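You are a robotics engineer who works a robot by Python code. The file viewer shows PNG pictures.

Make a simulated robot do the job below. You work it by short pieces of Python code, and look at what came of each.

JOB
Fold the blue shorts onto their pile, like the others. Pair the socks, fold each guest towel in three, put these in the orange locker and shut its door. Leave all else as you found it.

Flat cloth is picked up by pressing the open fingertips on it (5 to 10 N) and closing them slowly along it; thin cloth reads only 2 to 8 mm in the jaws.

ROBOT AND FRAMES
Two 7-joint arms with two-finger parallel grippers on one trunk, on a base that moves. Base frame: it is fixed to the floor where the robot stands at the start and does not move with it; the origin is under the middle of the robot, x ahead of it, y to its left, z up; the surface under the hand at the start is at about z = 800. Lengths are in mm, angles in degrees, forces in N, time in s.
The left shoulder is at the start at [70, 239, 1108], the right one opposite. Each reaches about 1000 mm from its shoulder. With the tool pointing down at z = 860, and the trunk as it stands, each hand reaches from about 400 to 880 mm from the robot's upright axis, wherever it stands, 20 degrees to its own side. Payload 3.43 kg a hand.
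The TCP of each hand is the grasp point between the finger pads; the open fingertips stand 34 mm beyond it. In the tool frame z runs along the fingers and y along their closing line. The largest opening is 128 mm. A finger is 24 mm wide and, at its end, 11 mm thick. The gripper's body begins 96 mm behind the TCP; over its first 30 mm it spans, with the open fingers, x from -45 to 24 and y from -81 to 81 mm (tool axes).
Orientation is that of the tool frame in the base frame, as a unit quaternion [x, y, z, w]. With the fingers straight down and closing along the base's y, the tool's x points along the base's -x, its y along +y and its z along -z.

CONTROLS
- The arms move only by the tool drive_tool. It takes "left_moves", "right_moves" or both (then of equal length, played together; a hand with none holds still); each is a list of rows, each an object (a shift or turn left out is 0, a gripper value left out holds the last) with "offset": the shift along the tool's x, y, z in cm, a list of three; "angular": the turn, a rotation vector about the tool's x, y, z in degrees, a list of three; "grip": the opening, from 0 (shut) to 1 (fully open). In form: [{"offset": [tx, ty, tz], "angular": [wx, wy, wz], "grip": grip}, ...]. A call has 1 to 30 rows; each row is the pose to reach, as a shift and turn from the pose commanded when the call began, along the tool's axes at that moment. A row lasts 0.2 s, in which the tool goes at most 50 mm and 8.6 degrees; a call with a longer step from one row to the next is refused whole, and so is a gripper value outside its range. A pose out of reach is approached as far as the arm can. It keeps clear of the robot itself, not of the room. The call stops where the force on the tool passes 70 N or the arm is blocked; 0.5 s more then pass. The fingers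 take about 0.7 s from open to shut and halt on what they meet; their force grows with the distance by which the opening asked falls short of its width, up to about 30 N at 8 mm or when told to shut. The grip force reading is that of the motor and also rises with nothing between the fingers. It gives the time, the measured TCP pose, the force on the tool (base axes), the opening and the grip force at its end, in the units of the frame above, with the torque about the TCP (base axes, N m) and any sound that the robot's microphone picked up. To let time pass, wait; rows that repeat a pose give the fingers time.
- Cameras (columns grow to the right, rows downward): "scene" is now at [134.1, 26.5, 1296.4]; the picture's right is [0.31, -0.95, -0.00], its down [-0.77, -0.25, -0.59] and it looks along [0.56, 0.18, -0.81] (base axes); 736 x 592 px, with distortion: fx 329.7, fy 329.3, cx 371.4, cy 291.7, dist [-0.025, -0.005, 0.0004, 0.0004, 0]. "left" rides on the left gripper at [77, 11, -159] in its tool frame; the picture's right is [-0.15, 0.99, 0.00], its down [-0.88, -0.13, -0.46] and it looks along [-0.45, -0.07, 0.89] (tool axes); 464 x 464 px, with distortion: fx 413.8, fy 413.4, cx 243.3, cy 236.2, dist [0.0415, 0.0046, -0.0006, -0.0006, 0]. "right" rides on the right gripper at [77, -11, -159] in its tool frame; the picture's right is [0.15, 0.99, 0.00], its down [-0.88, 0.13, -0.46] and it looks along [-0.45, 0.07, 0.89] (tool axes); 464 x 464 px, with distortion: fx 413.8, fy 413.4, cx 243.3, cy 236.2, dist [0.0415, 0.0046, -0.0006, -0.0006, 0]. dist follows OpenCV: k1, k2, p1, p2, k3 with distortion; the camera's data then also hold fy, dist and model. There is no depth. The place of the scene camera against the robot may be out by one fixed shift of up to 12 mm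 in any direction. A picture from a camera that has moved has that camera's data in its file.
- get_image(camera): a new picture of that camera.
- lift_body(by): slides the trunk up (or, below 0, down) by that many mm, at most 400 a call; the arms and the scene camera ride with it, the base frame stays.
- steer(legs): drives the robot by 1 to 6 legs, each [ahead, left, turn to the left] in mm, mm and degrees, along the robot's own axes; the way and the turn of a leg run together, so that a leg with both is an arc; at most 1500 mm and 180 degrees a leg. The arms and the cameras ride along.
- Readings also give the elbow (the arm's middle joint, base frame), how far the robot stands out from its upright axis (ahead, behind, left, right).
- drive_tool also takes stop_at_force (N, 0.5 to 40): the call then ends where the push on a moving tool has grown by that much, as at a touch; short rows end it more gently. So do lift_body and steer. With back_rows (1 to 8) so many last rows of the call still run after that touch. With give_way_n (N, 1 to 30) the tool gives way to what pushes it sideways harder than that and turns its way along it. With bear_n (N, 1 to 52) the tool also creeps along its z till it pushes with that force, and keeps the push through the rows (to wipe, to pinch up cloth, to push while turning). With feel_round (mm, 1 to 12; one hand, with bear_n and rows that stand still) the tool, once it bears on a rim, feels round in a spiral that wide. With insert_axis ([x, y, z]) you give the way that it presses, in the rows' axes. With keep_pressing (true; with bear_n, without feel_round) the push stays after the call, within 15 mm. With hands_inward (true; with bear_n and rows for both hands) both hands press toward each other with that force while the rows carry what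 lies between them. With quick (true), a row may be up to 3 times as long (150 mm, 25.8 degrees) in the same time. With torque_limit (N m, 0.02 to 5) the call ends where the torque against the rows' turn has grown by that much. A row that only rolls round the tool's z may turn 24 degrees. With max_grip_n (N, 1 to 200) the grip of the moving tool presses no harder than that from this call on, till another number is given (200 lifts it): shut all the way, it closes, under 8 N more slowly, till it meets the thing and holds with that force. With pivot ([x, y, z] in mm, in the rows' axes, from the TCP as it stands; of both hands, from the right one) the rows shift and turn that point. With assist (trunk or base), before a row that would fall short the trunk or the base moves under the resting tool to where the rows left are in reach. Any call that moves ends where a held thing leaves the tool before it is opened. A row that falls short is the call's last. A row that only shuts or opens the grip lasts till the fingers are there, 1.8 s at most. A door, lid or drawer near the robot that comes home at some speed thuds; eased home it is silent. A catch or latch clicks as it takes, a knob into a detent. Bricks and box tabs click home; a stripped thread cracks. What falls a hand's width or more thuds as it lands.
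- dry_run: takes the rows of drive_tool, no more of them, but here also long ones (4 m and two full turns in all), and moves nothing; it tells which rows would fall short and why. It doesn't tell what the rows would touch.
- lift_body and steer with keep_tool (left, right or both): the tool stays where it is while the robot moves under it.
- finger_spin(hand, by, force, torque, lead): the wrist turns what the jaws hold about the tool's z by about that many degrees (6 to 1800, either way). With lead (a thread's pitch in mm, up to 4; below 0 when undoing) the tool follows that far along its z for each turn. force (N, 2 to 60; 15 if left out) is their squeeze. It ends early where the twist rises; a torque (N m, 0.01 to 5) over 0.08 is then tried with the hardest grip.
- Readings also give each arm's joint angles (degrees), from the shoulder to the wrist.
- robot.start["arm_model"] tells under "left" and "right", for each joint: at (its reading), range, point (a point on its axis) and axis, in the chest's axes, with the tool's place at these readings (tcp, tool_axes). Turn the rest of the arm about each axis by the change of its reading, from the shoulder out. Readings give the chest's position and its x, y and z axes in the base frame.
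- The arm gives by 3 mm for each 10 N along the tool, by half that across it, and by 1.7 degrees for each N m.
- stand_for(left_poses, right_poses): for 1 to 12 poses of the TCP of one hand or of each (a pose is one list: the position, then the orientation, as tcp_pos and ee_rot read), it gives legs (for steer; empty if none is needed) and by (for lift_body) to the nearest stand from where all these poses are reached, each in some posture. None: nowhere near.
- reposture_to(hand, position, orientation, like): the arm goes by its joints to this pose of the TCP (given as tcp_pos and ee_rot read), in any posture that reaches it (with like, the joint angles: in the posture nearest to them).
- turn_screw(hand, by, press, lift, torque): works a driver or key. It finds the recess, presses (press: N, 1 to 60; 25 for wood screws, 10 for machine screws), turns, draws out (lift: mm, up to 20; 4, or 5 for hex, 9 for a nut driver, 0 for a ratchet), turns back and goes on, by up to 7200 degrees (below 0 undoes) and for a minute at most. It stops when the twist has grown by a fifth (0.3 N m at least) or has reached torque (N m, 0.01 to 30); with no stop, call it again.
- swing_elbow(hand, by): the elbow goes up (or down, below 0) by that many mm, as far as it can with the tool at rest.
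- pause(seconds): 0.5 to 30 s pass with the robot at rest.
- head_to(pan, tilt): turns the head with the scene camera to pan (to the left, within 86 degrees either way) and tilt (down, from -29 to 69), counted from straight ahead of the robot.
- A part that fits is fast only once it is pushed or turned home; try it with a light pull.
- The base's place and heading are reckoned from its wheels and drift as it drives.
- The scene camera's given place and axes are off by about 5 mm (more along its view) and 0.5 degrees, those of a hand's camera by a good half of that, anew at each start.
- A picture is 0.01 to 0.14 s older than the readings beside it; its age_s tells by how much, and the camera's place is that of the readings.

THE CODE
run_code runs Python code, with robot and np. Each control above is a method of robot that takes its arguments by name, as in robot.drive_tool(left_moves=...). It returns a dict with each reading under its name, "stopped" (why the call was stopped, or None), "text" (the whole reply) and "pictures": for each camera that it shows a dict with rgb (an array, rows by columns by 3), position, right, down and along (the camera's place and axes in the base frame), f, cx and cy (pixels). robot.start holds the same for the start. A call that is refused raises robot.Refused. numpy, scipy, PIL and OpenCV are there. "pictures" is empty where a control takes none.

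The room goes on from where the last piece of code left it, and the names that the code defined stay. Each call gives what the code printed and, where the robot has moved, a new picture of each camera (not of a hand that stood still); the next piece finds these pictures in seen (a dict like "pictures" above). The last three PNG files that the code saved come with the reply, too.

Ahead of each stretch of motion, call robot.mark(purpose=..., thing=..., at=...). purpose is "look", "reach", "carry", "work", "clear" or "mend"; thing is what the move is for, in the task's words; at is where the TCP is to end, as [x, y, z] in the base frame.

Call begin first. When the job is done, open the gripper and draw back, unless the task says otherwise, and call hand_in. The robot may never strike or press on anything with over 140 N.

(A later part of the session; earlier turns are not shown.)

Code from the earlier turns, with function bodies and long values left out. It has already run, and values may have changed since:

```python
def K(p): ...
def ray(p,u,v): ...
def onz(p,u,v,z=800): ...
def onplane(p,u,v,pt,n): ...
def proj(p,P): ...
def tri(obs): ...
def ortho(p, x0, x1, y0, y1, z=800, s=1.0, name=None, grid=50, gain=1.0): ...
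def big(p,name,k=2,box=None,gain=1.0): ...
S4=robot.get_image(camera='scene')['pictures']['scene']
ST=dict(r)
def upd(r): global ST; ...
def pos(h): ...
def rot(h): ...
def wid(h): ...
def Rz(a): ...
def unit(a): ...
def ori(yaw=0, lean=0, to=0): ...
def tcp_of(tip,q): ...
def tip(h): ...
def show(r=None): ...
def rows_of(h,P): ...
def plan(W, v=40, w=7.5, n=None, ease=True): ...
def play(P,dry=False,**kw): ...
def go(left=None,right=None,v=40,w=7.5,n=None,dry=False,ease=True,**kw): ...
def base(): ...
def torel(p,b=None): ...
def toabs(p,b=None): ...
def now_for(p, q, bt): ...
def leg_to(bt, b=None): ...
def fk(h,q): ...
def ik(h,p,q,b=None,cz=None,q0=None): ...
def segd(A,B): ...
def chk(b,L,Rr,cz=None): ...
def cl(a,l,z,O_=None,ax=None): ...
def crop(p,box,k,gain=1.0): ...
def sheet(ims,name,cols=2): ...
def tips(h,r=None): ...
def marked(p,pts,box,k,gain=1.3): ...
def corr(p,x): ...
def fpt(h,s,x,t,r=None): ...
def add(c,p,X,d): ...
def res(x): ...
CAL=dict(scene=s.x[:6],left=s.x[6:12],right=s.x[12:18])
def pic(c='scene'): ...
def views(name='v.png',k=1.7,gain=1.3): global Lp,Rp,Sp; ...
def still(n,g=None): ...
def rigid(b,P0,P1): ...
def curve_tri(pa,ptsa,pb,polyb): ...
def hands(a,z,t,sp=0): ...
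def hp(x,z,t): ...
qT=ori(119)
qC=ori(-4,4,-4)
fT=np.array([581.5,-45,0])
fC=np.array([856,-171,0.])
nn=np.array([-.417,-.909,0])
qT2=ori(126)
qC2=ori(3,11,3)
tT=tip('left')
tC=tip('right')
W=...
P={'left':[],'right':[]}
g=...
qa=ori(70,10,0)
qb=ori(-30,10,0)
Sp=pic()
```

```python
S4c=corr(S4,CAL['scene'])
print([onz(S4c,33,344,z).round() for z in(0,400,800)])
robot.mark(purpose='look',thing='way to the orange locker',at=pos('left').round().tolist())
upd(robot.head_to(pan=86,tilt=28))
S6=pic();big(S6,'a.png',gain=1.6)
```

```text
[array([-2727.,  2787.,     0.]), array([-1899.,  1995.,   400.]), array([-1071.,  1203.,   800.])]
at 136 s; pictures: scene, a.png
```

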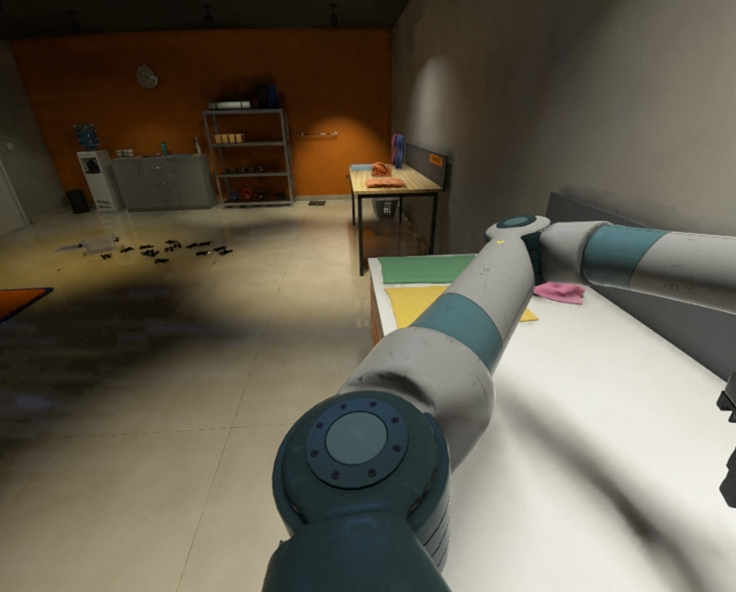

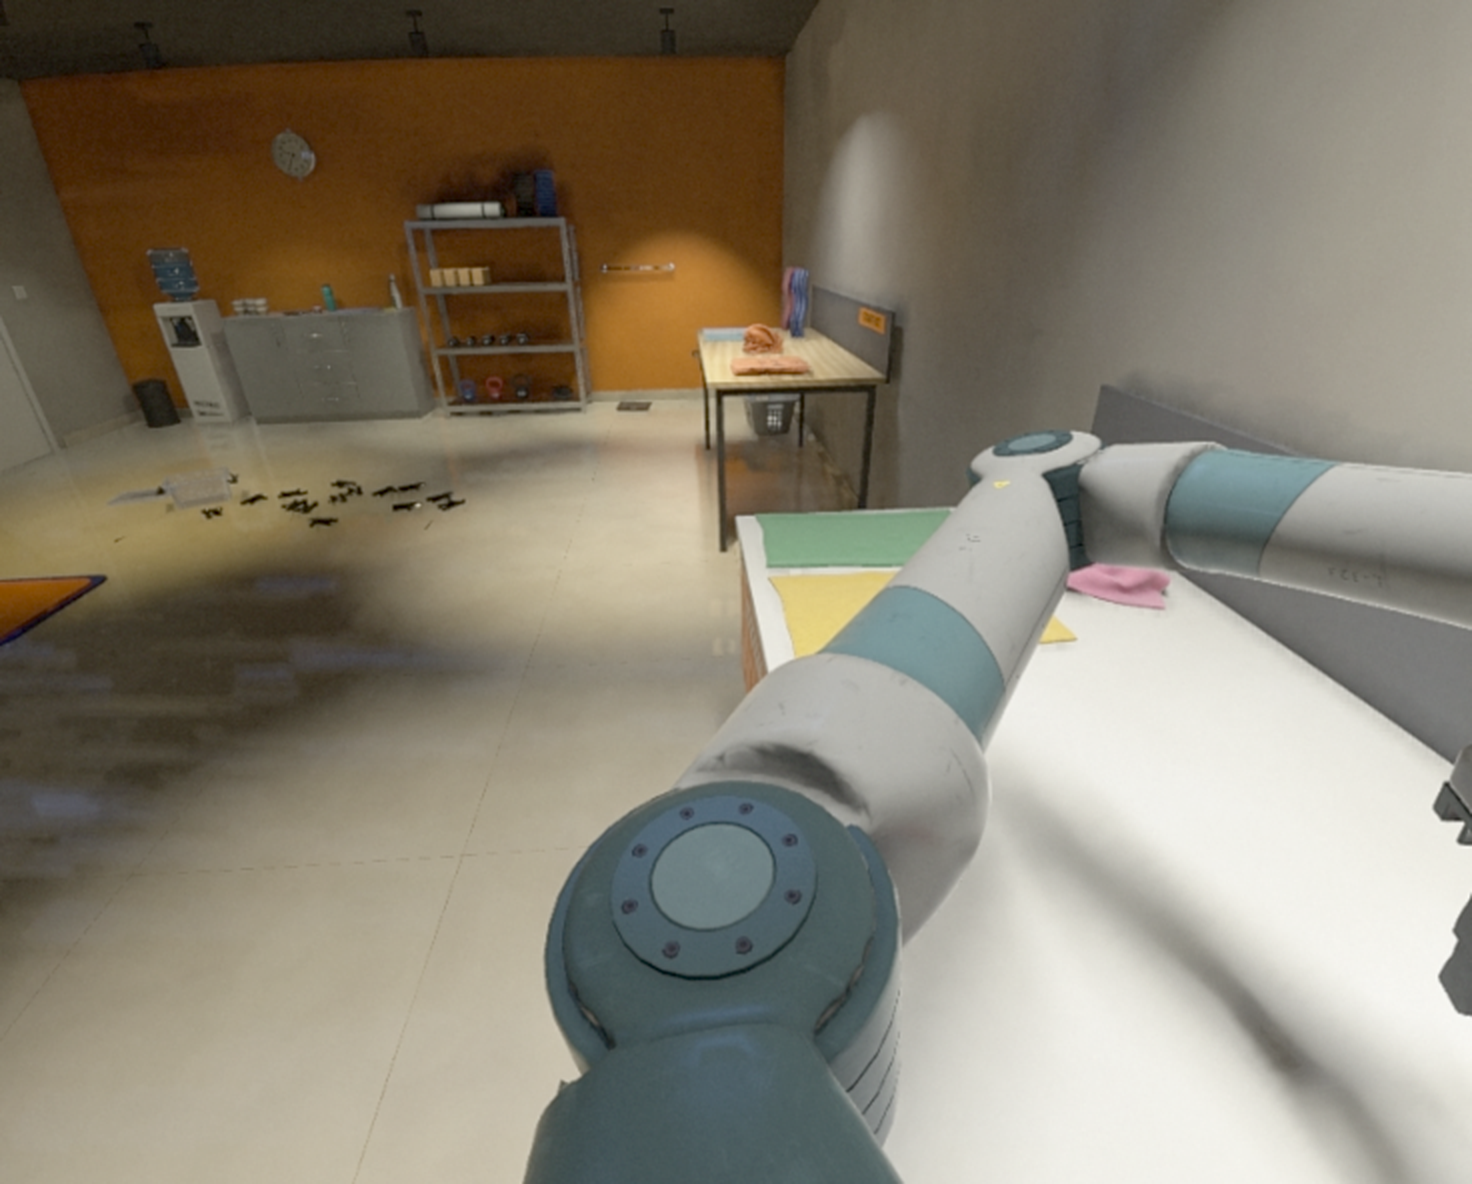

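```python
print([onz(S6,52.5,289,z).round() for z in(0,400,800)],tri([(S4c,33.5,344),(S6,52.5,289)]))
```

```text
[array([-2635.,  2853.,     0.]), array([-1812.,  1993.,   400.]), array([-988., 1134.,  800.])] (array([-1063.30016532,  1204.43396586,   783.22387859]), [np.float64(17.706604942795835), np.float64(17.706604942795693)])
at 136 s; pictures: none, as the robot has not moved
```

```python
robot.mark(purpose='reach',thing='orange locker door handle',at=[140,680,660])
upd(robot.head_to(pan=6,tilt=42))
B6=np.array([-600,760,0.])
r=upd(robot.steer(legs=[leg_to(B6)]));show()
S7=pic();big(S7,'a.png',gain=1.4)
```

```text
t 143.5 stopped None base [-608.8, 763.8, -0.4] chest z 1106.0
  left tcp [-88.0, 1031.8, 983.8] tip [ -81.9 1031.7  950.3] z [ 0.18 -0.   -0.98] F [0.2, -0.5, 0.1] w 39.5 0.1 q [97, 56, -78, 126, -87, 98, -39] el [-260.0, 1337.0, 1144.0]
  right tcp [-72.3, 481.3, 982.2] tip [-66.3 481.3 948.7] z [ 0.18 -0.   -0.98] F [0.4, 0.2, 0.5] w 40.2 0.0 q [98, 55, -82, 122, -87, 96, -83] el [-274.0, 188.0, 1150.0]
at 144 s; pictures: scene, right, left, a.png
```

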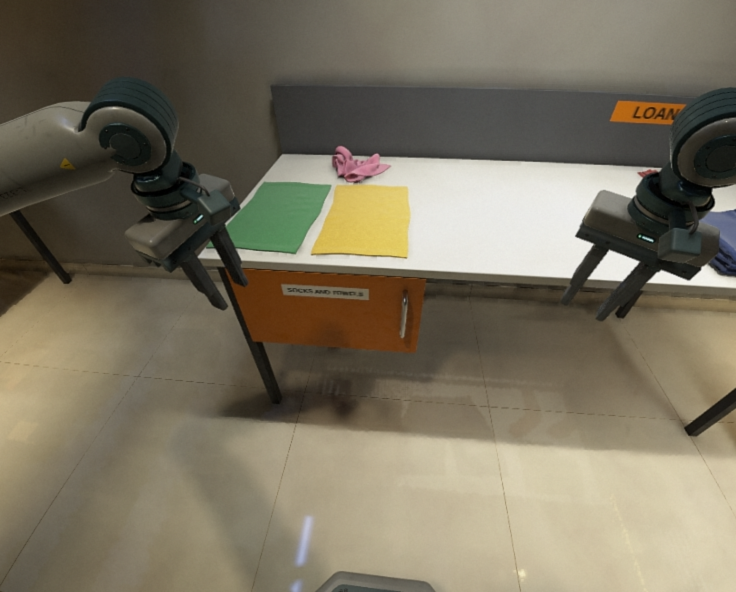

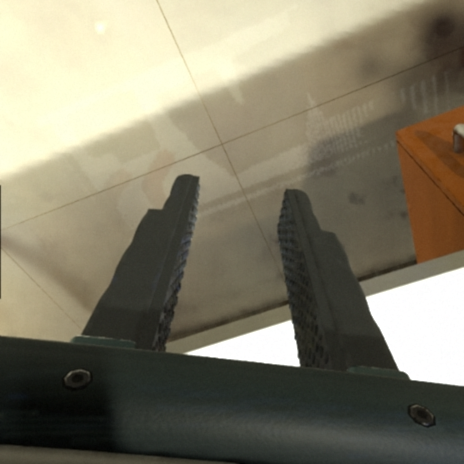

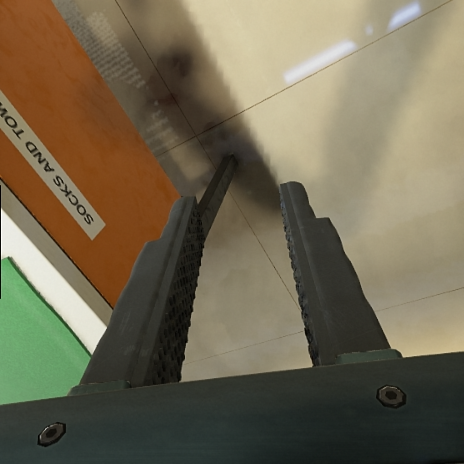

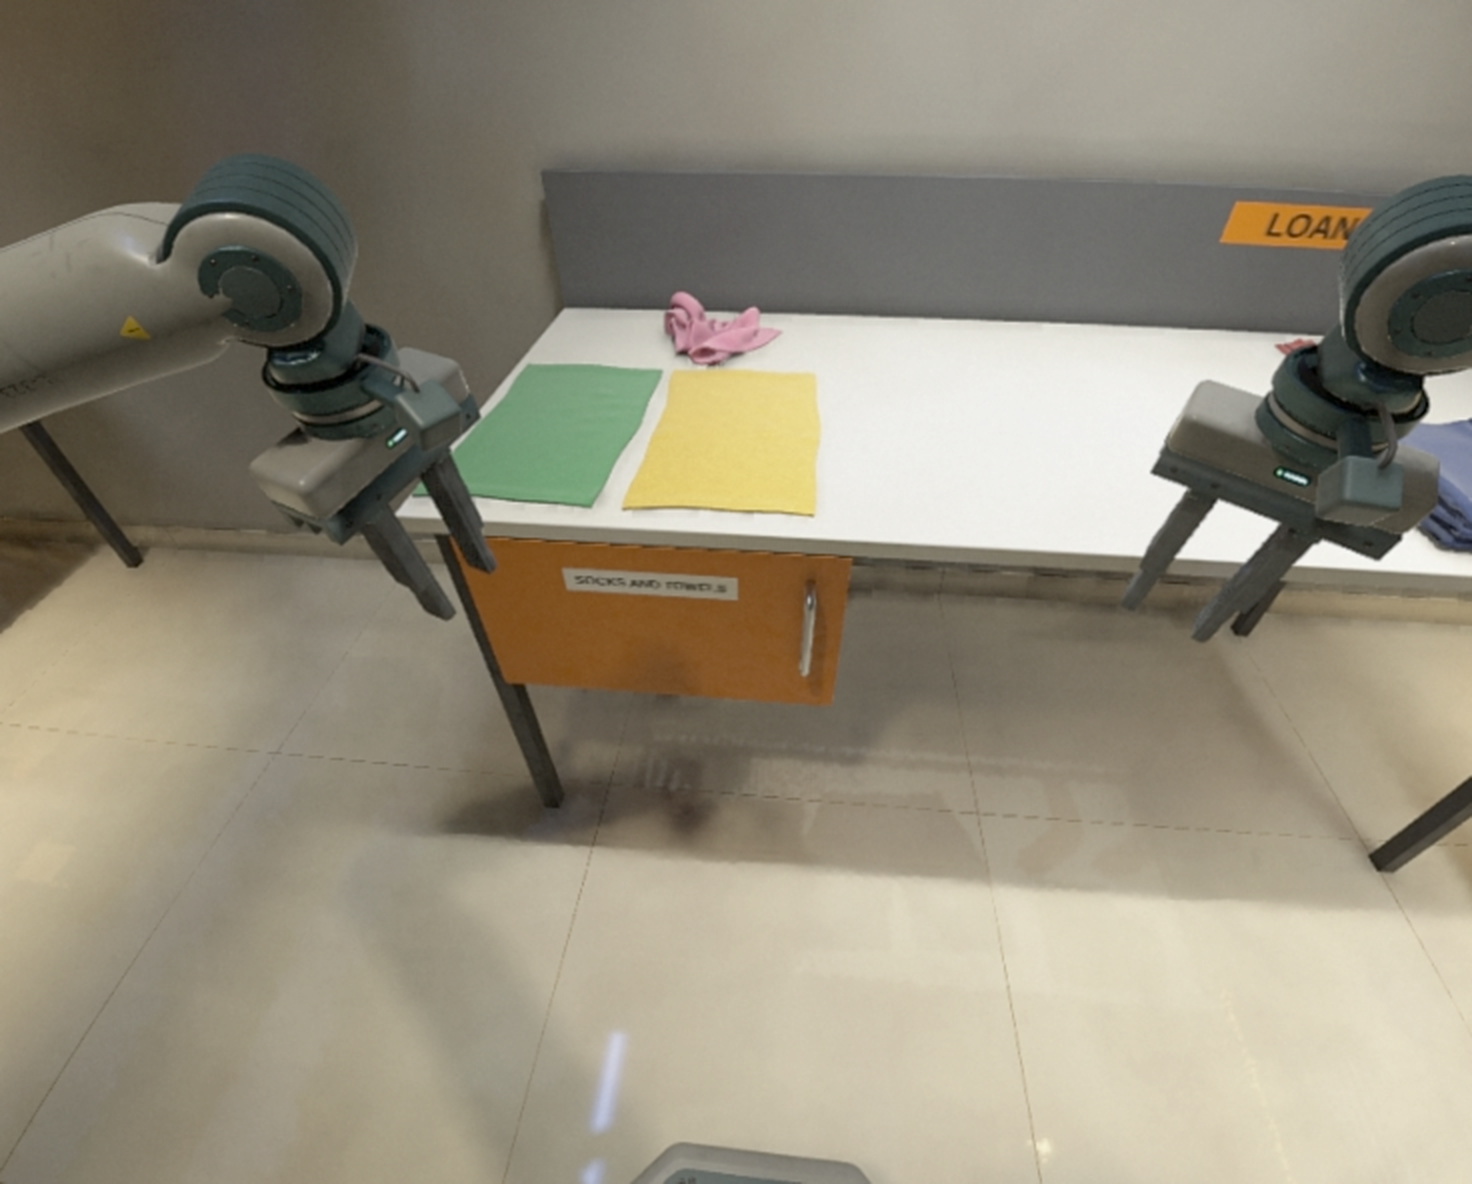

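```python
L7=pic('left');R7=pic('right')
sheet([crop(S7,(210,250,450,370),6,1.3),crop(S7,(320,135,400,195),10,1.3)],'a.png',cols=1)
e1=onz(S7,205,258.5,800);e2=onz(S7,700,285,800);print('edge',e1,e2,onz(S7,420,270,800))
print('bottom right',tri([(S7,415.5,352),(R7,397,131)]))
print('label TL',tri([(S7,281,284),(L7,106,224)]),'label BL',tri([(S7,283.5,295.5),(L7,93,240)]))
```

```text
edge [ 200.21131336 1264.90556103  800.        ] [194.57591929  40.75285939 800.        ] [195.70619852 710.22067809 800.        ]
bottom right (array([201.57597384, 691.63435194, 463.64775484]), [np.float64(2.51824896355074), np.float64(2.51824896355071)])
label TL (array([ 125.95154877, 1047.26841395,  786.54166622]), [np.float64(5.982466808592285), np.float64(5.98246680859211)]) label BL (array([ 320.09967114, 1124.95671067,  578.22319451]), [np.float64(9.479271470293497), np.float64(9.479271470293515)])
at 144 s; pictures: a.png
```

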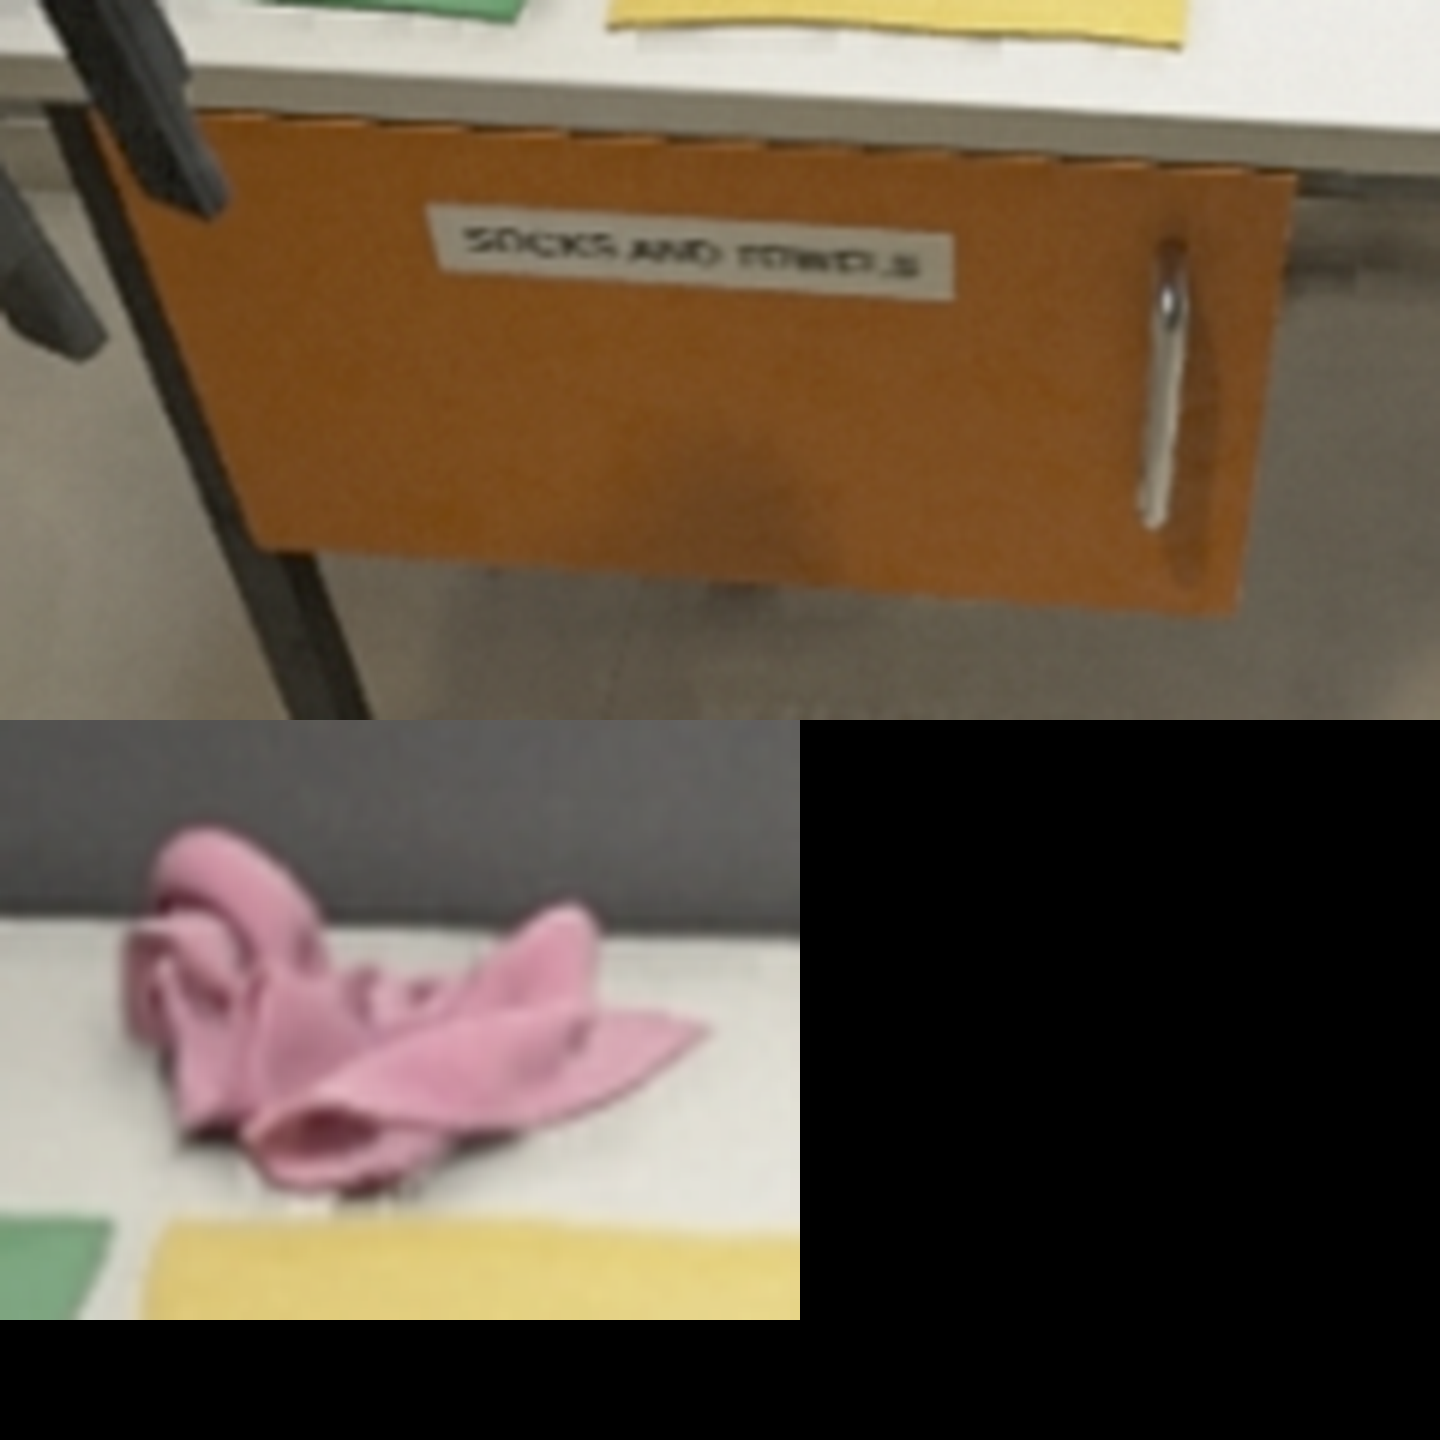

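```python
px=lambda x,y:(210+x/6-.5,250+y/6-.5)
for n,uv,x in[('TR',px(1297,175),200),('BR',px(1238,614),200),('BL',px(260,548),200),('TL',px(88,110),200),('post top',px(1172,245),200),('bar top',px(1170,305),162),('bar bot',px(1153,522),162)]: print(n,onplane(S7,*uv,[x,0,0],[1,0,0]).round())
def qh(yaw,lean=55): return ori(yaw,lean,yaw)
HB=np.array([160,728,640.])
q=qh(15);pre=HB-q.apply([0,0,1])*85
W=dict(right=[(np.array([-10,600,830.]),ori(-5,32,10),50),(pre,q,50)])
P=plan(W);play(P,dry=True)
for th in(0,30,60,95):
    Hh=np.array([210,1208,0]);p=Hh+Rz(-th).apply(HB-Hh);qq=qh(15+th*0)
```

```text
TR [200. 693. 770.]
BR [200. 692. 470.]
BL [ 200. 1220.  471.]
TL [ 200. 1221.  772.]
post top [200. 743. 726.]
bar top [162. 743. 726.]
bar bot [162. 742. 585.]
right hand would fall short: row 11, 12, 13 (row 11: joint 5 at its end (1 is at the shoulder); short by 15.0 mm and 2.0 degrees; another posture of the arm reaches the last pose; with assist the robot looks for a place from which the rows are in reach)
at 144 s; pictures: scene
```

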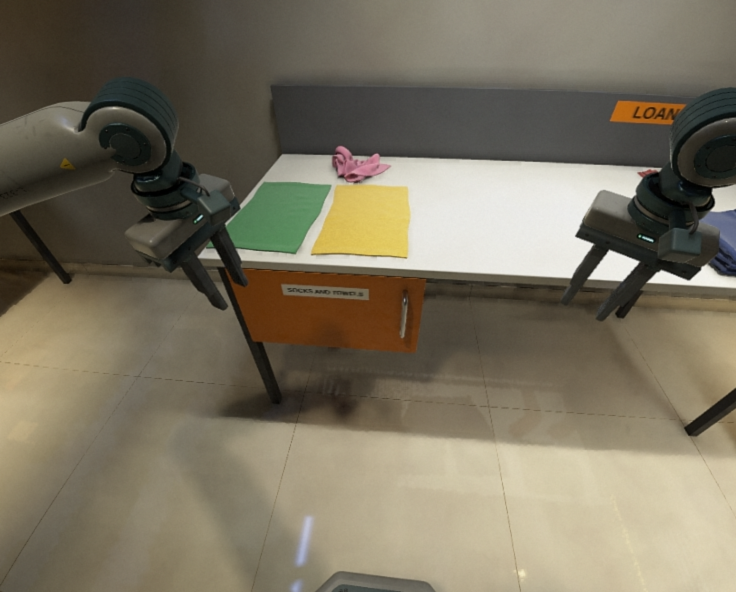

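```python
HB=np.array([162,743,665.]);Hh=np.array([212,1215,0.])
def door(th,lean,y0=5,k=.7,back=12):
    q=qh(y0+k*th,lean);p=Hh+Rz(-th).apply(HB-Hh)
    return p-q.apply([0,0,1])*back,q
for th in(0,45,95): print(th,door(th,40)[0].round())
```

```text
0 [154. 742. 674.]
45 [-163.  912.  674.]
95 [-256. 1299.  674.]
at 144 s; pictures: none, as the robot has not moved
```

```python
def door(th,lean,y0=-8,k=.72,back=12):
    q=qh(y0-k*th,lean);p=Hh+Rz(-th).apply(HB-Hh)
    return p-q.apply([0,0,1])*back,q
def simik(h,poses,b=None,cz=None,q0=None):
    q0=ST[h+'_joint angles'] if q0 is None else q0
    for i,(p,q) in enumerate(poses):
        q0,e,pts=ik(h,p,q,b,cz,q0)
        print(i,'err %.1f'%e,q0.round().astype(int).tolist(),'el',toabs(pts[3],b).round(),'wr',toabs(pts[5],b).round())
for lean in(35,42):
    p,q=door(0,lean,back=80)
    poses=[(np.array([0,880,850.]),ori(25,22,-5)),(p,q)]+[door(t,lean) for t in(0,20,40,60,80,95)]
    simik('left',poses)
    print(robot.dry_run(left_moves=rows_of('left',[(a,b,None) for a,b in poses]))['text'])
```

```text
0 err 0.0 [87, 35, -93, 117, -116, 83, -70] el [-162. 1217. 1089.] wr [ -88.  888. 1069.]
1 err 0.0 [81, 14, -106, 89, -136, 64, -95] el [-115. 1072. 1035.] wr [-17. 768. 924.]
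2 err 0.0 [76, 10, -107, 75, -136, 56, -100] el [-119. 1041. 1000.] wr [ 21. 763. 868.]
3 err 0.0 [75, 25, -111, 110, -151, 62, -95] el [-148. 1156.  995.] wr [-128.  843.  868.]
4 err 0.0 [61, 48, -104, 132, -161, 61, -114] el [-262. 1297.  954.] wr [-244.  971.  868.]
5 err 0.0 [64, 75, -115, 137, -159, 33, -140] el [-412. 1408. 1038.] wr [-311. 1133.  868.]
6 err 70.2 [84, 89, -144, 124, -153, 8, -169] el [-507. 1430. 1082.] wr [-359. 1266.  825.]
7 err 124.9 [74, 83, -144, 86, -161, -39, -168] el [-470. 1424. 1066.] wr [-349. 1455.  751.]
left hand would fall short: row 7, 8 (row 7: joint 3, 7 at its end (1 is at the shoulder); short by 90.0 mm and 8.0 degrees; another posture of the arm reaches the last pose; with assist the robot looks for a place from which the rows are in reach)
0 err 0.0 [87, 35, -93, 117, -116, 83, -70] el [-162. 1217. 1089.] wr [ -88.  888. 1069.]
1 err 0.0 [79, 15, -109, 93, -147, 65, -87] el [-119. 1079. 1023.] wr [-47. 772. 900.]
2 err 0.0 [75, 11, -109, 79, -148, 56, -91] el [-122. 1048.  992.] wr [ -2. 766. 849.]
3 err 4.9 [70, 27, -108, 112, -161, 64, -93] el [-162. 1168.  969.] wr [-146.  851.  853.]
4 err 0.1 [18, 45, -55, 133, -161, 64, -146] el [-411. 1287.  812.] wr [-262.  985.  849.]
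5 err 0.0 [13, 77, -61, 135, -152, 28, -157] el [-487. 1412.  992.] wr [-326. 1152.  849.]
6 err 0.0 [-44, 104, -22, 116, -161, -18, -154] el [-443. 1419. 1156.] wr [-330. 1333.  849.]
7 err 0.0 [-57, 112, -20, 91, -161, -47, -159] el [-386. 1401. 1168.] wr [-293. 1467.  849.]
left hand would fall short: row 5, 7, 8 (row 5: joint 5 at its end (1 is at the shoulder); short by 134.0 mm and 12.0 degrees; another posture of the arm reaches the last pose; with assist the robot looks for a place from which the rows are in reach)
at 144 s; pictures: scene
```

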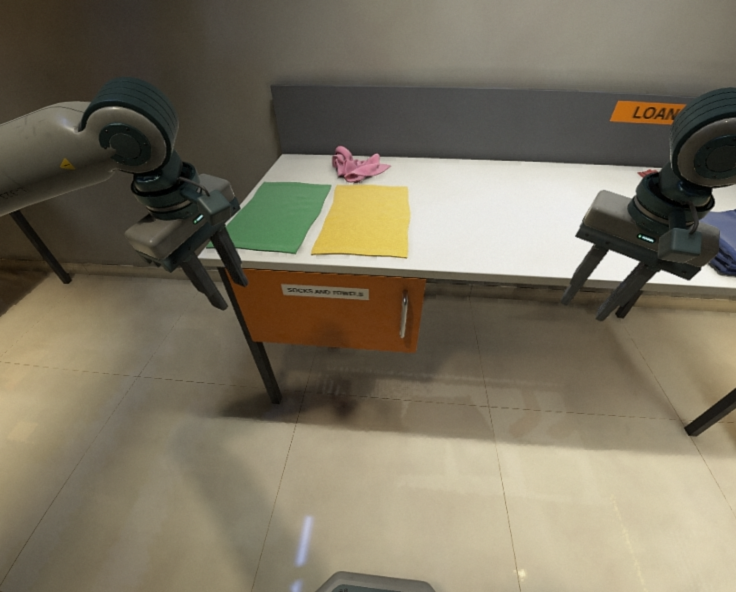

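```python
HB=np.array([162,743,675.])
def door(th,lean,y0=-5,k=.8,back=10):
    y=y0-k*th;q=ori(y+180,lean,y);p=Hh+Rz(-th).apply(HB-Hh)
    return p-q.apply([0,0,1])*back,q
for lean,y0,k in((30,-5,.8),(26,0,.8),(30,0,.7)):
    p,q=door(0,lean,y0,k,back=80)
    poses=[(np.array([10,880,850.]),ori(125,22,-5)),(p,q)]+[door(t,lean,y0,k) for t in(0,10,20,30,40,50,60,70,80,90,100)]
    print(lean,y0,k,robot.dry_run(left_moves=rows_of('left',[(a,b,None) for a,b in poses]))['text'])
simik('left',poses)
```

```text
30 -5 0.8 every row is in reach
26 0 0.8 every row is in reach
30 0 0.7 every row is in reach
0 err 0.0 [76, 34, -79, 115, -120, 92, 23] el [-167. 1212. 1028.] wr [ -78.  888. 1069.]
1 err 0.0 [63, 10, -75, 84, -145, 85, 68] el [-146. 1045.  928.] wr [  4. 743. 949.]
2 err 0.0 [61, 7, -76, 70, -147, 75, 64] el [-152. 1021.  911.] wr [ 39. 743. 888.]
3 err 0.0 [58, 16, -78, 91, -148, 80, 67] el [-172. 1086.  892.] wr [-41. 774. 888.]
4 err 0.0 [55, 24, -81, 108, -150, 82, 68] el [-198. 1146.  883.] wr [-116.  818.  888.]
5 err 0.0 [52, 34, -83, 122, -151, 81, 66] el [-232. 1210.  884.] wr [-182.  875.  888.]
6 err 0.0 [49, 45, -86, 133, -154, 76, 62] el [-280. 1279.  900.] wr [-238.  943.  888.]
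7 err 0.0 [47, 59, -89, 140, -156, 66, 55] el [-344. 1349.  941.] wr [-282. 1021.  888.]
8 err 0.0 [46, 74, -92, 141, -154, 49, 43] el [-421. 1403. 1005.] wr [-313. 1105.  888.]
9 err 0.0 [46, 87, -95, 136, -141, 32, 19] el [-491. 1428. 1071.] wr [-329. 1193.  888.]
10 err 0.0 [45, 95, -93, 126, -101, 23, -29] el [-535. 1431. 1113.] wr [-330. 1284.  888.]
11 err 0.0 [53, 98, -98, 113, -64, 31, -75] el [-554. 1431. 1122.] wr [-316. 1375.  888.]
12 err 0.0 [57, 95, -98, 95, -50, 45, -98] el [-539. 1431. 1111.] wr [-286. 1462.  888.]
at 144 s; pictures: scene
```

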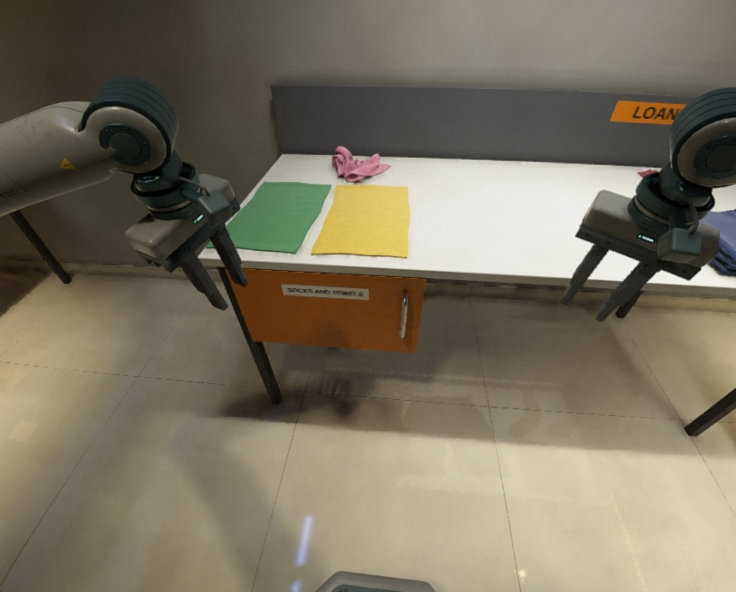

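```python
lean=30
p,q=door(0,lean,back=85)
r=go(left=[(np.array([10,880,860.]),ori(125,22,-5),50),(p,q,50)],w=8);show();views()
```

```text
t 148.0 stopped None base [-608.8, 763.8, -0.4] chest z 1107.8
  left tcp [119.4, 746.3, 748.4] tip [136.3 744.9 718.9] z [ 0.5  -0.04 -0.87] F [0.2, -0.2, 0.4] w 49.7 0.0 q [67, 14, -80, 87, -140, 82, 68] el [-136.0, 1068.0, 949.0]
  right tcp [-72.1, 480.1, 981.7] tip [-66.1 480.1 948.2] z [ 0.18 -0.   -0.98] F [0.4, 0.1, 0.4] w 40.2 0.0 q [98, 55, -82, 122, -88, 96, -83] el [-274.0, 188.0, 1152.0]
  > left joints allow a turn about the tool's z of: [270.0, -130.0]
at 148 s; pictures: scene, left, v.png
```

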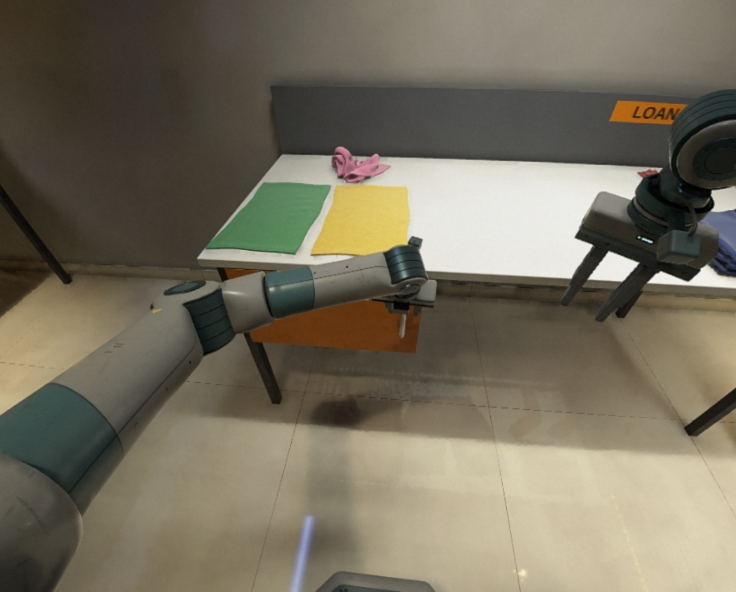

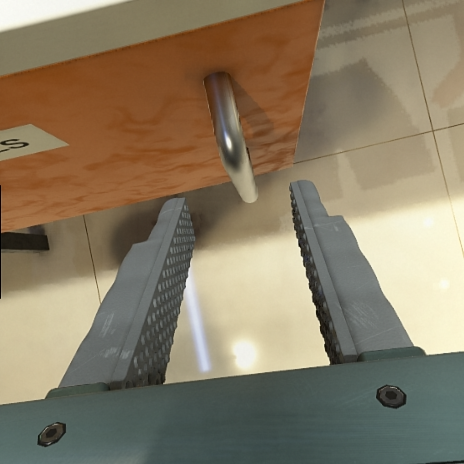

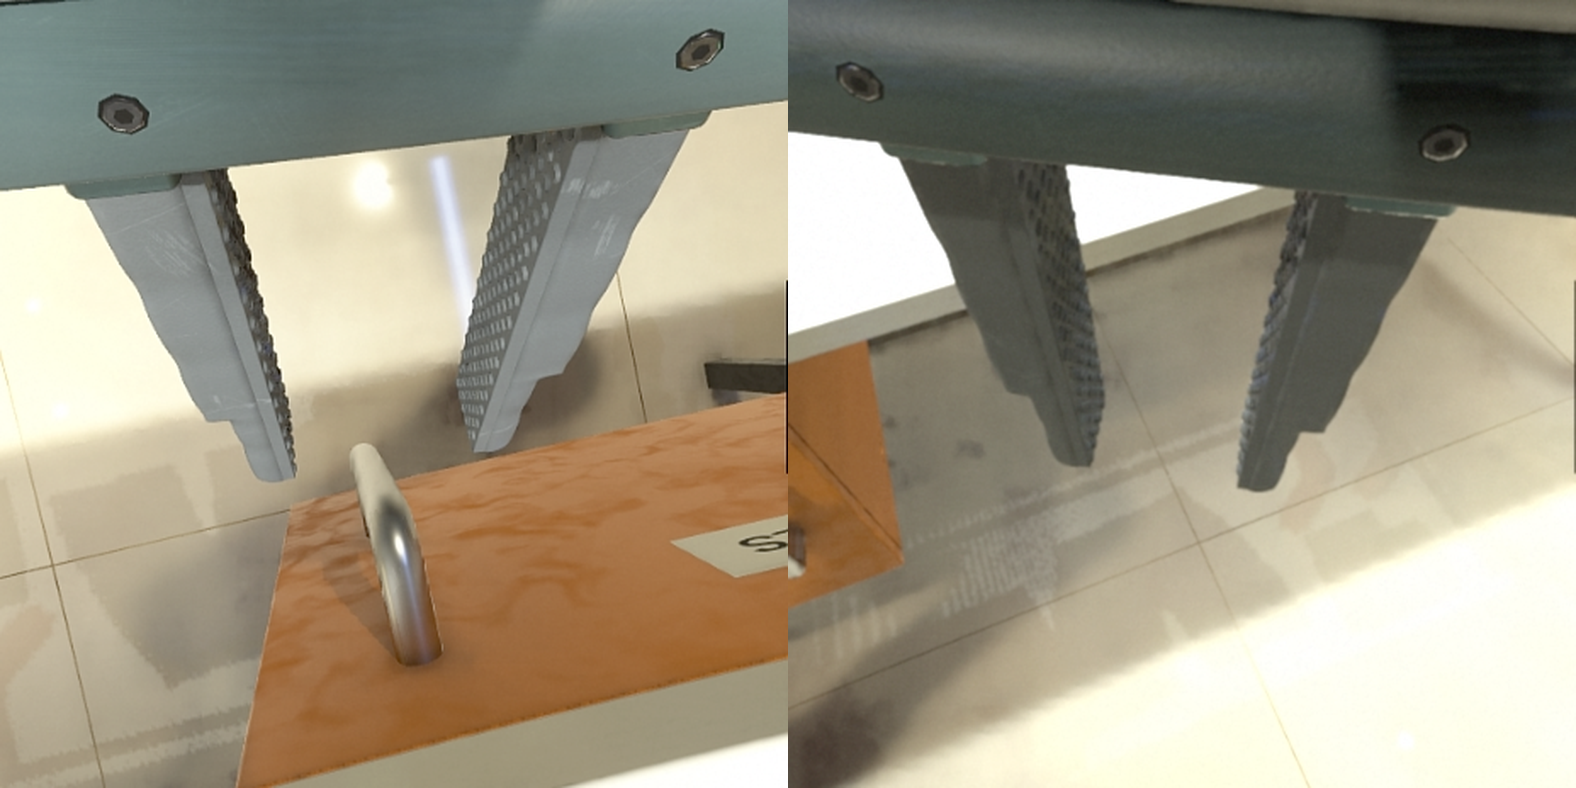

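```python
print('post root',tri([(Lp,217,79),(S7,*px(1172,245))]))
print('bar bottom',tri([(Lp,250,196),(S7,*px(1153,518))]))
print('BR',tri([(Lp,293,164),(S7,*px(1238,614))]))
print('label',tri([(Lp,69,146),(S7,*px(955,300))]),tri([(Lp,31,123),(S7,*px(953,234))]))
print([onz(Lp,u,v,z).round(1) for u,v,z in[(238,165,712),(250,196,588)]])
```

```text
post root (array([202.01900142, 743.16943424, 724.7612122 ]), [np.float64(0.4271896381644901), np.float64(0.4271896381647345)])
bar bottom (array([164.18760096, 743.32494268, 585.21228663]), [np.float64(0.8907697960912664), np.float64(0.8907697960912434)])
BR (array([207.61226171, 692.04168022, 460.466962  ]), [np.float64(0.8068866160252671), np.float64(0.8068866160251957)])
label (array([202.22325925, 839.3803187 , 684.44471271]), [np.float64(0.7916387323591297), np.float64(0.7916387323590403)]) (array([203.77116088, 839.53486532, 722.80164909]), [np.float64(0.1664497343455735), np.float64(0.16644973434575033)])
[array([161.7, 743.3, 712. ]), array([163.8, 744.1, 588. ])]
at 148 s; pictures: none, as the robot has not moved
```

```python
HB=np.array([163,743.5,675.]);Hh=np.array([210,1216,0.])
p,q=door(0,lean)
r=go(left=[(p,q,30)],v=25);
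r=upd(robot.drive_tool(left_moves=still(2,[0,0])));show()
assert 6<wid('left')<18
robot.mark(purpose='work',thing='orange locker door: open',at=door(92,lean)[0].round().tolist())
P={'left':[door(t,lean)+(None,) for t in(.6,1.5,3,5,7.5,10.5,14,17.5,21,24,26)]}
r=play(P,give_way_n=8);show();print(door(26,lean)[0])
```

```text
t 150.4 stopped None base [-608.8, 763.7, -0.4] chest z 1107.8
  left tcp [158.3, 742.7, 683.6] tip [175.3 741.2 654.2] z [ 0.5  -0.04 -0.87] F [-0.3, -3.9, 0.8] w 14.0 29.7 q [64, 10, -81, 73, -143, 71, 63] el [-142.0, 1039.0, 925.0]
  right tcp [-72.2, 479.8, 981.7] tip [-66.2 479.8 948.2] z [ 0.18 -0.   -0.98] F [0.3, 0.2, 0.5] w 40.2 0.1 q [98, 55, -82, 122, -88, 96, -83] el [-274.0, 188.0, 1152.0]
  > left joints allow a turn about the tool's z of: [260.0, -130.0]
t 153.2 stopped None base [-608.9, 763.8, -0.4] chest z 1107.8
  left tcp [-46.0, 811.1, 683.6] tip [-30.6 803.4 654.3] z [ 0.45 -0.23 -0.86] F [-4.3, -10.1, 0.1] w 14.0 30.1 q [56, 32, -86, 118, -149, 76, 62] el [-210.0, 1200.0, 898.0]
  right tcp [-72.3, 479.7, 981.7] tip [-66.3 479.7 948.2] z [ 0.18 -0.   -0.98] F [0.4, 0.1, 0.3] w 40.2 0.0 q [98, 55, -82, 122, -88, 96, -83] el [-274.0, 188.0, 1151.0]
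  > left joints allow a turn about the tool's z of: [290.0, -150.0]
[-43.87528089 814.09941252 683.66025404]
at 153 s; pictures: scene, left
```

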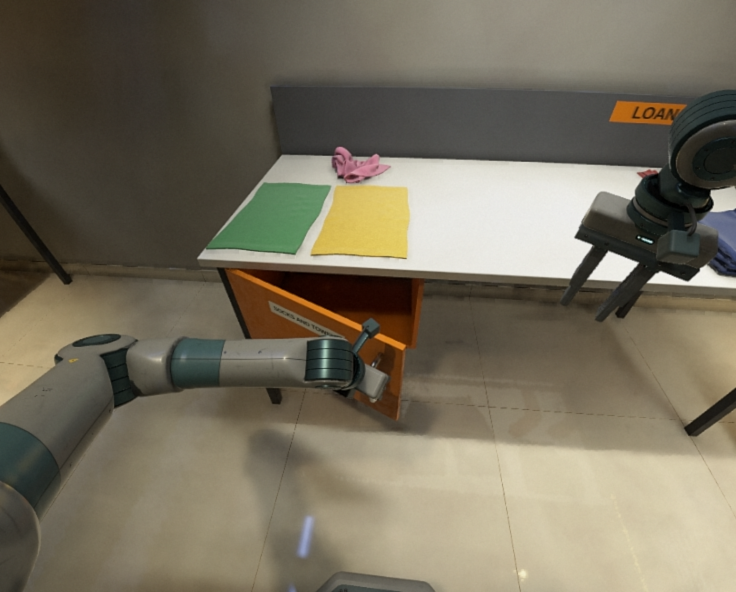

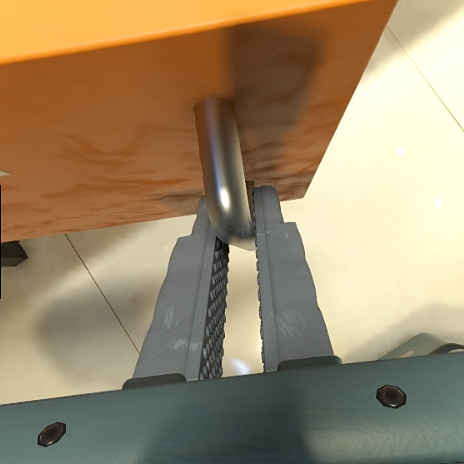

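```python
Hh=np.array([201,1218,0.])
print(door(26,lean)[0],pos('left'))
ths=[27,29.5]+list(np.arange(33,86,3.7))+[88,90.5,92]
P={'left':[door(t,lean)+(None,) for t in ths]}
r=play(P,give_way_n=8);show();print(door(92,lean)[0])
S8=pic();big(S8,'a.png',k=5,box=(170,240,460,440),gain=1.9)
```

```text
[-45.66287677 810.35648411 683.66025404] [-46.  811.1 683.6]
t 157.8 stopped None base [-608.9, 763.8, -0.4] chest z 1107.9
  left tcp [-278.1, 1276.8, 684.5] tip [-274.6 1259.3  655.5] z [ 0.1  -0.51 -0.85] F [0.4, -0.8, 2.6] w 14.0 29.8 q [49, 98, -94, 109, -55, 40, -97] el [-544.0, 1433.0, 1123.0]
  right tcp [-72.3, 481.9, 982.1] tip [-66.3 481.8 948.6] z [ 0.18 -0.   -0.98] F [0.2, 0.1, 0.5] w 40.2 0.1 q [98, 55, -82, 122, -88, 96, -84] el [-273.0, 188.0, 1151.0]
  > left joints allow a turn about the tool's z of: [80.0, -270.0]
[-272.87305325 1277.43801849  683.66025404]
at 158 s; pictures: scene, left, a.png
```

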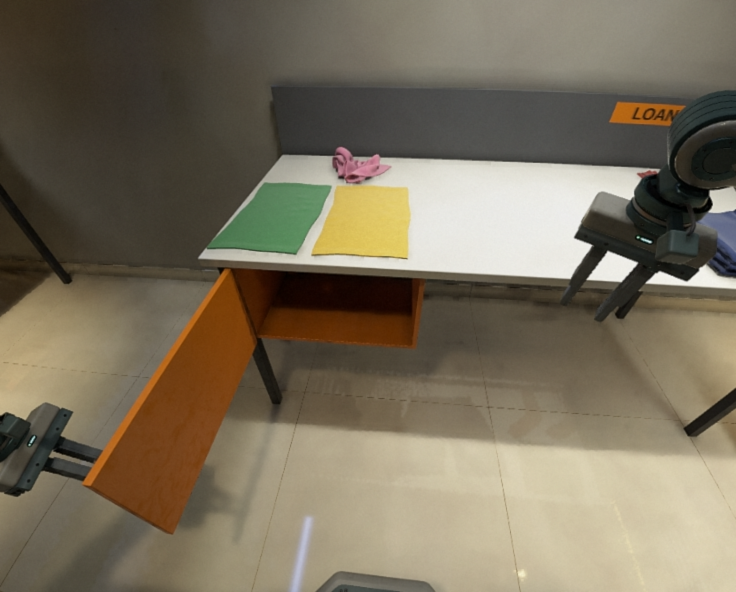

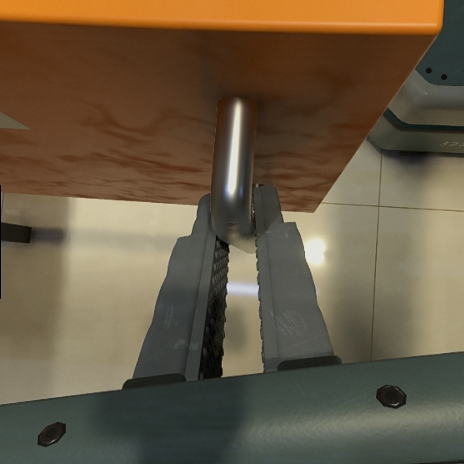

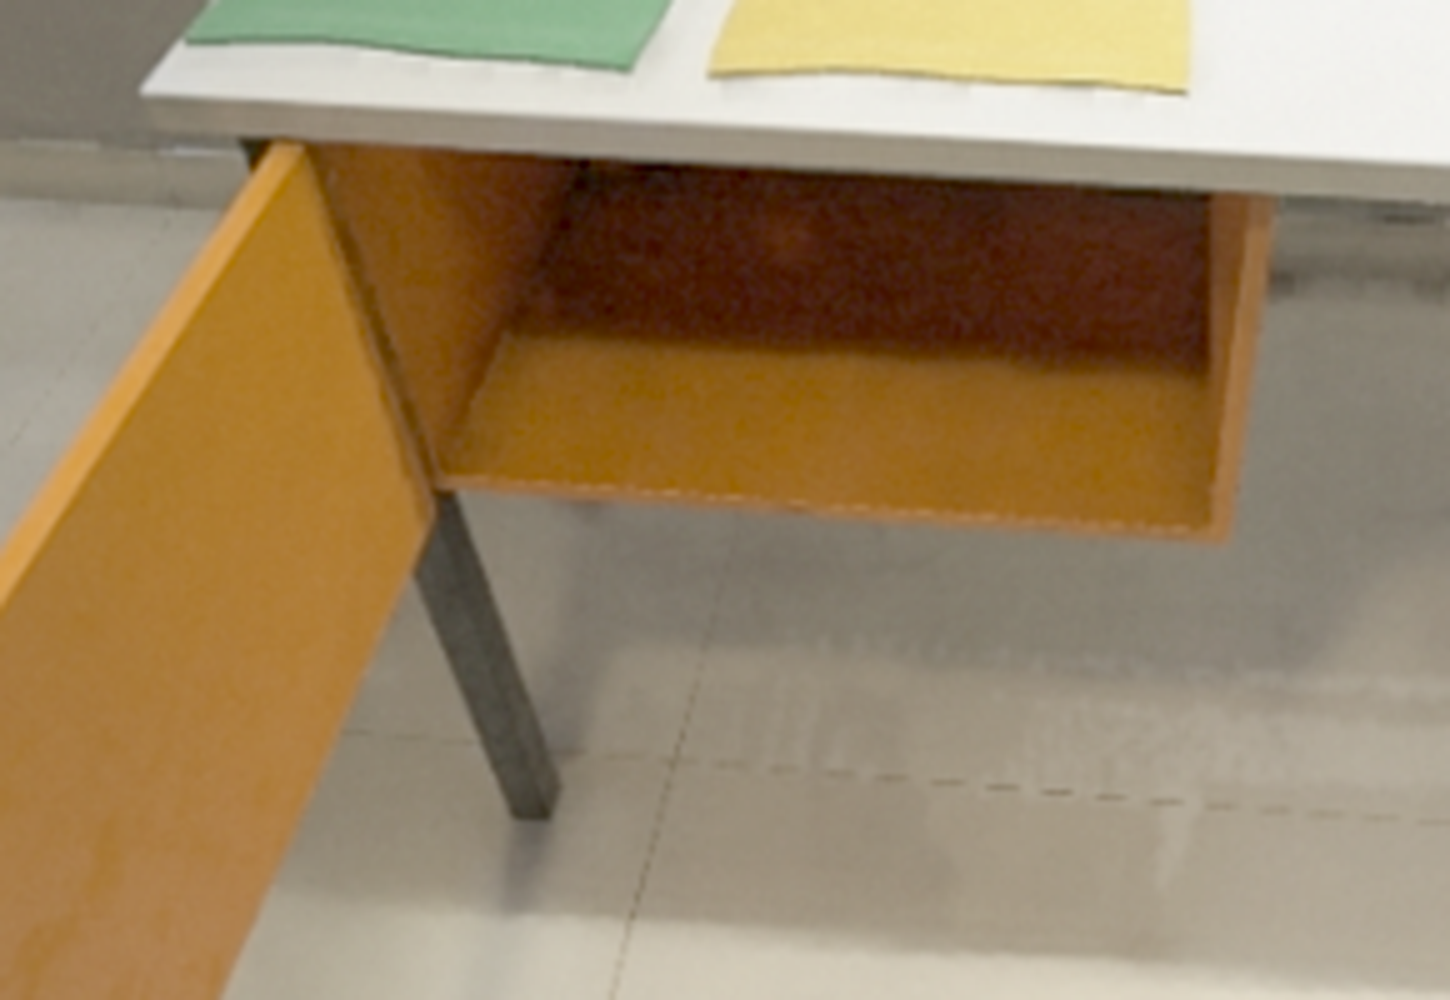

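```python
pq=lambda x,y:(170+x/5-.5,240+y/5-.5)
print('floor front',[onplane(S8,*pq(x,y),[221,0,0],[1,0,0]).round() for x,y in[(440,474),(1212,526),(1228,541)]],'back',onz(S8,*pq(585,165),484).round())
DOOR_OPEN=(pos('left').copy(),rot('left'),base().copy())
robot.mark(purpose='clear',thing='orange locker door',at=[-90,1060,985])
p0=pos('left');q0=rot('left');zt=q0.apply([0,0,1])
qL=ori(90,7,-90);qR=ori(-90,7,90)
r=upd(robot.drive_tool(left_moves=still(1,[44])))
W=dict(left=[(p0-zt*65,q0,44),(np.array([-255,1300,880.]),ori(97,22,-80),44),(np.array([-70,1080,985.]),qL,44)],
       right=[(pos('right'),rot('right'),None),(pos('right')+[0,-5,0],ori(-50,9,30),44),(np.array([-70,450,985.]),qR,44)])
r=play(plan(W,w=8));show()
robot.mark(purpose='reach',thing='yellow guest towel',at=[388,965,836])
B7=np.array([-210,1000,0.])
upd(robot.head_to(pan=0,tilt=50))
r=upd(robot.steer(legs=[leg_to(B7)]));show()
S9=pic();ortho(S9,150,1000,500,1400,name='o.png',s=1.5,z=802,gain=1.1);big(S9,'a.png',k=10,box=(320,90,460,200),gain=1.2)
```

```text
floor front [array([ 221., 1210.,  482.]), array([221., 705., 481.]), array([221., 694., 466.])] back [ 543. 1203.  484.]
t 163.4 stopped None base [-608.8, 763.8, -0.4] chest z 1104.8
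  left tcp [-69.0, 1080.3, 985.5] tip [ -69.1 1076.   951.8] z [-0.   -0.13 -0.99] F [-0.4, -0.1, 0.2] w 43.8 0.1 q [86, 59, -65, 113, -79, 105, -33] el [-276.0, 1351.0, 1100.0]
  right tcp [-70.3, 449.0, 984.6] tip [-70.2 453.3 950.9] z [ 0.    0.13 -0.99] F [0.1, 0.4, 0.3] w 43.4 0.1 q [98, 59, -82, 112, -76, 96, -35] el [-294.0, 173.0, 1146.0]
  > left joints allow a turn about the tool's z of: [140.0, -200.0]
  > right joints allow a turn about the tool's z of: [210.0, -130.0]
t 167.7 stopped None base [-205.0, 1003.3, -0.6] chest z 1104.8
  left tcp [328.7, 1320.4, 985.0] tip [ 328.6 1316.1  951.3] z [-0.   -0.13 -0.99] F [0.0, 0.3, 0.5] w 43.8 0.0 q [86, 59, -65, 113, -79, 105, -33] el [120.0, 1590.0, 1100.0]
  right tcp [332.5, 689.0, 984.0] tip [332.4 693.3 950.3] z [-0.    0.13 -0.99] F [0.7, 0.4, 0.2] w 43.4 0.0 q [98, 58, -82, 112, -76, 96, -35] el [110.0, 412.0, 1146.0]
at 168 s; pictures: scene, right, left, o.png, a.png
```

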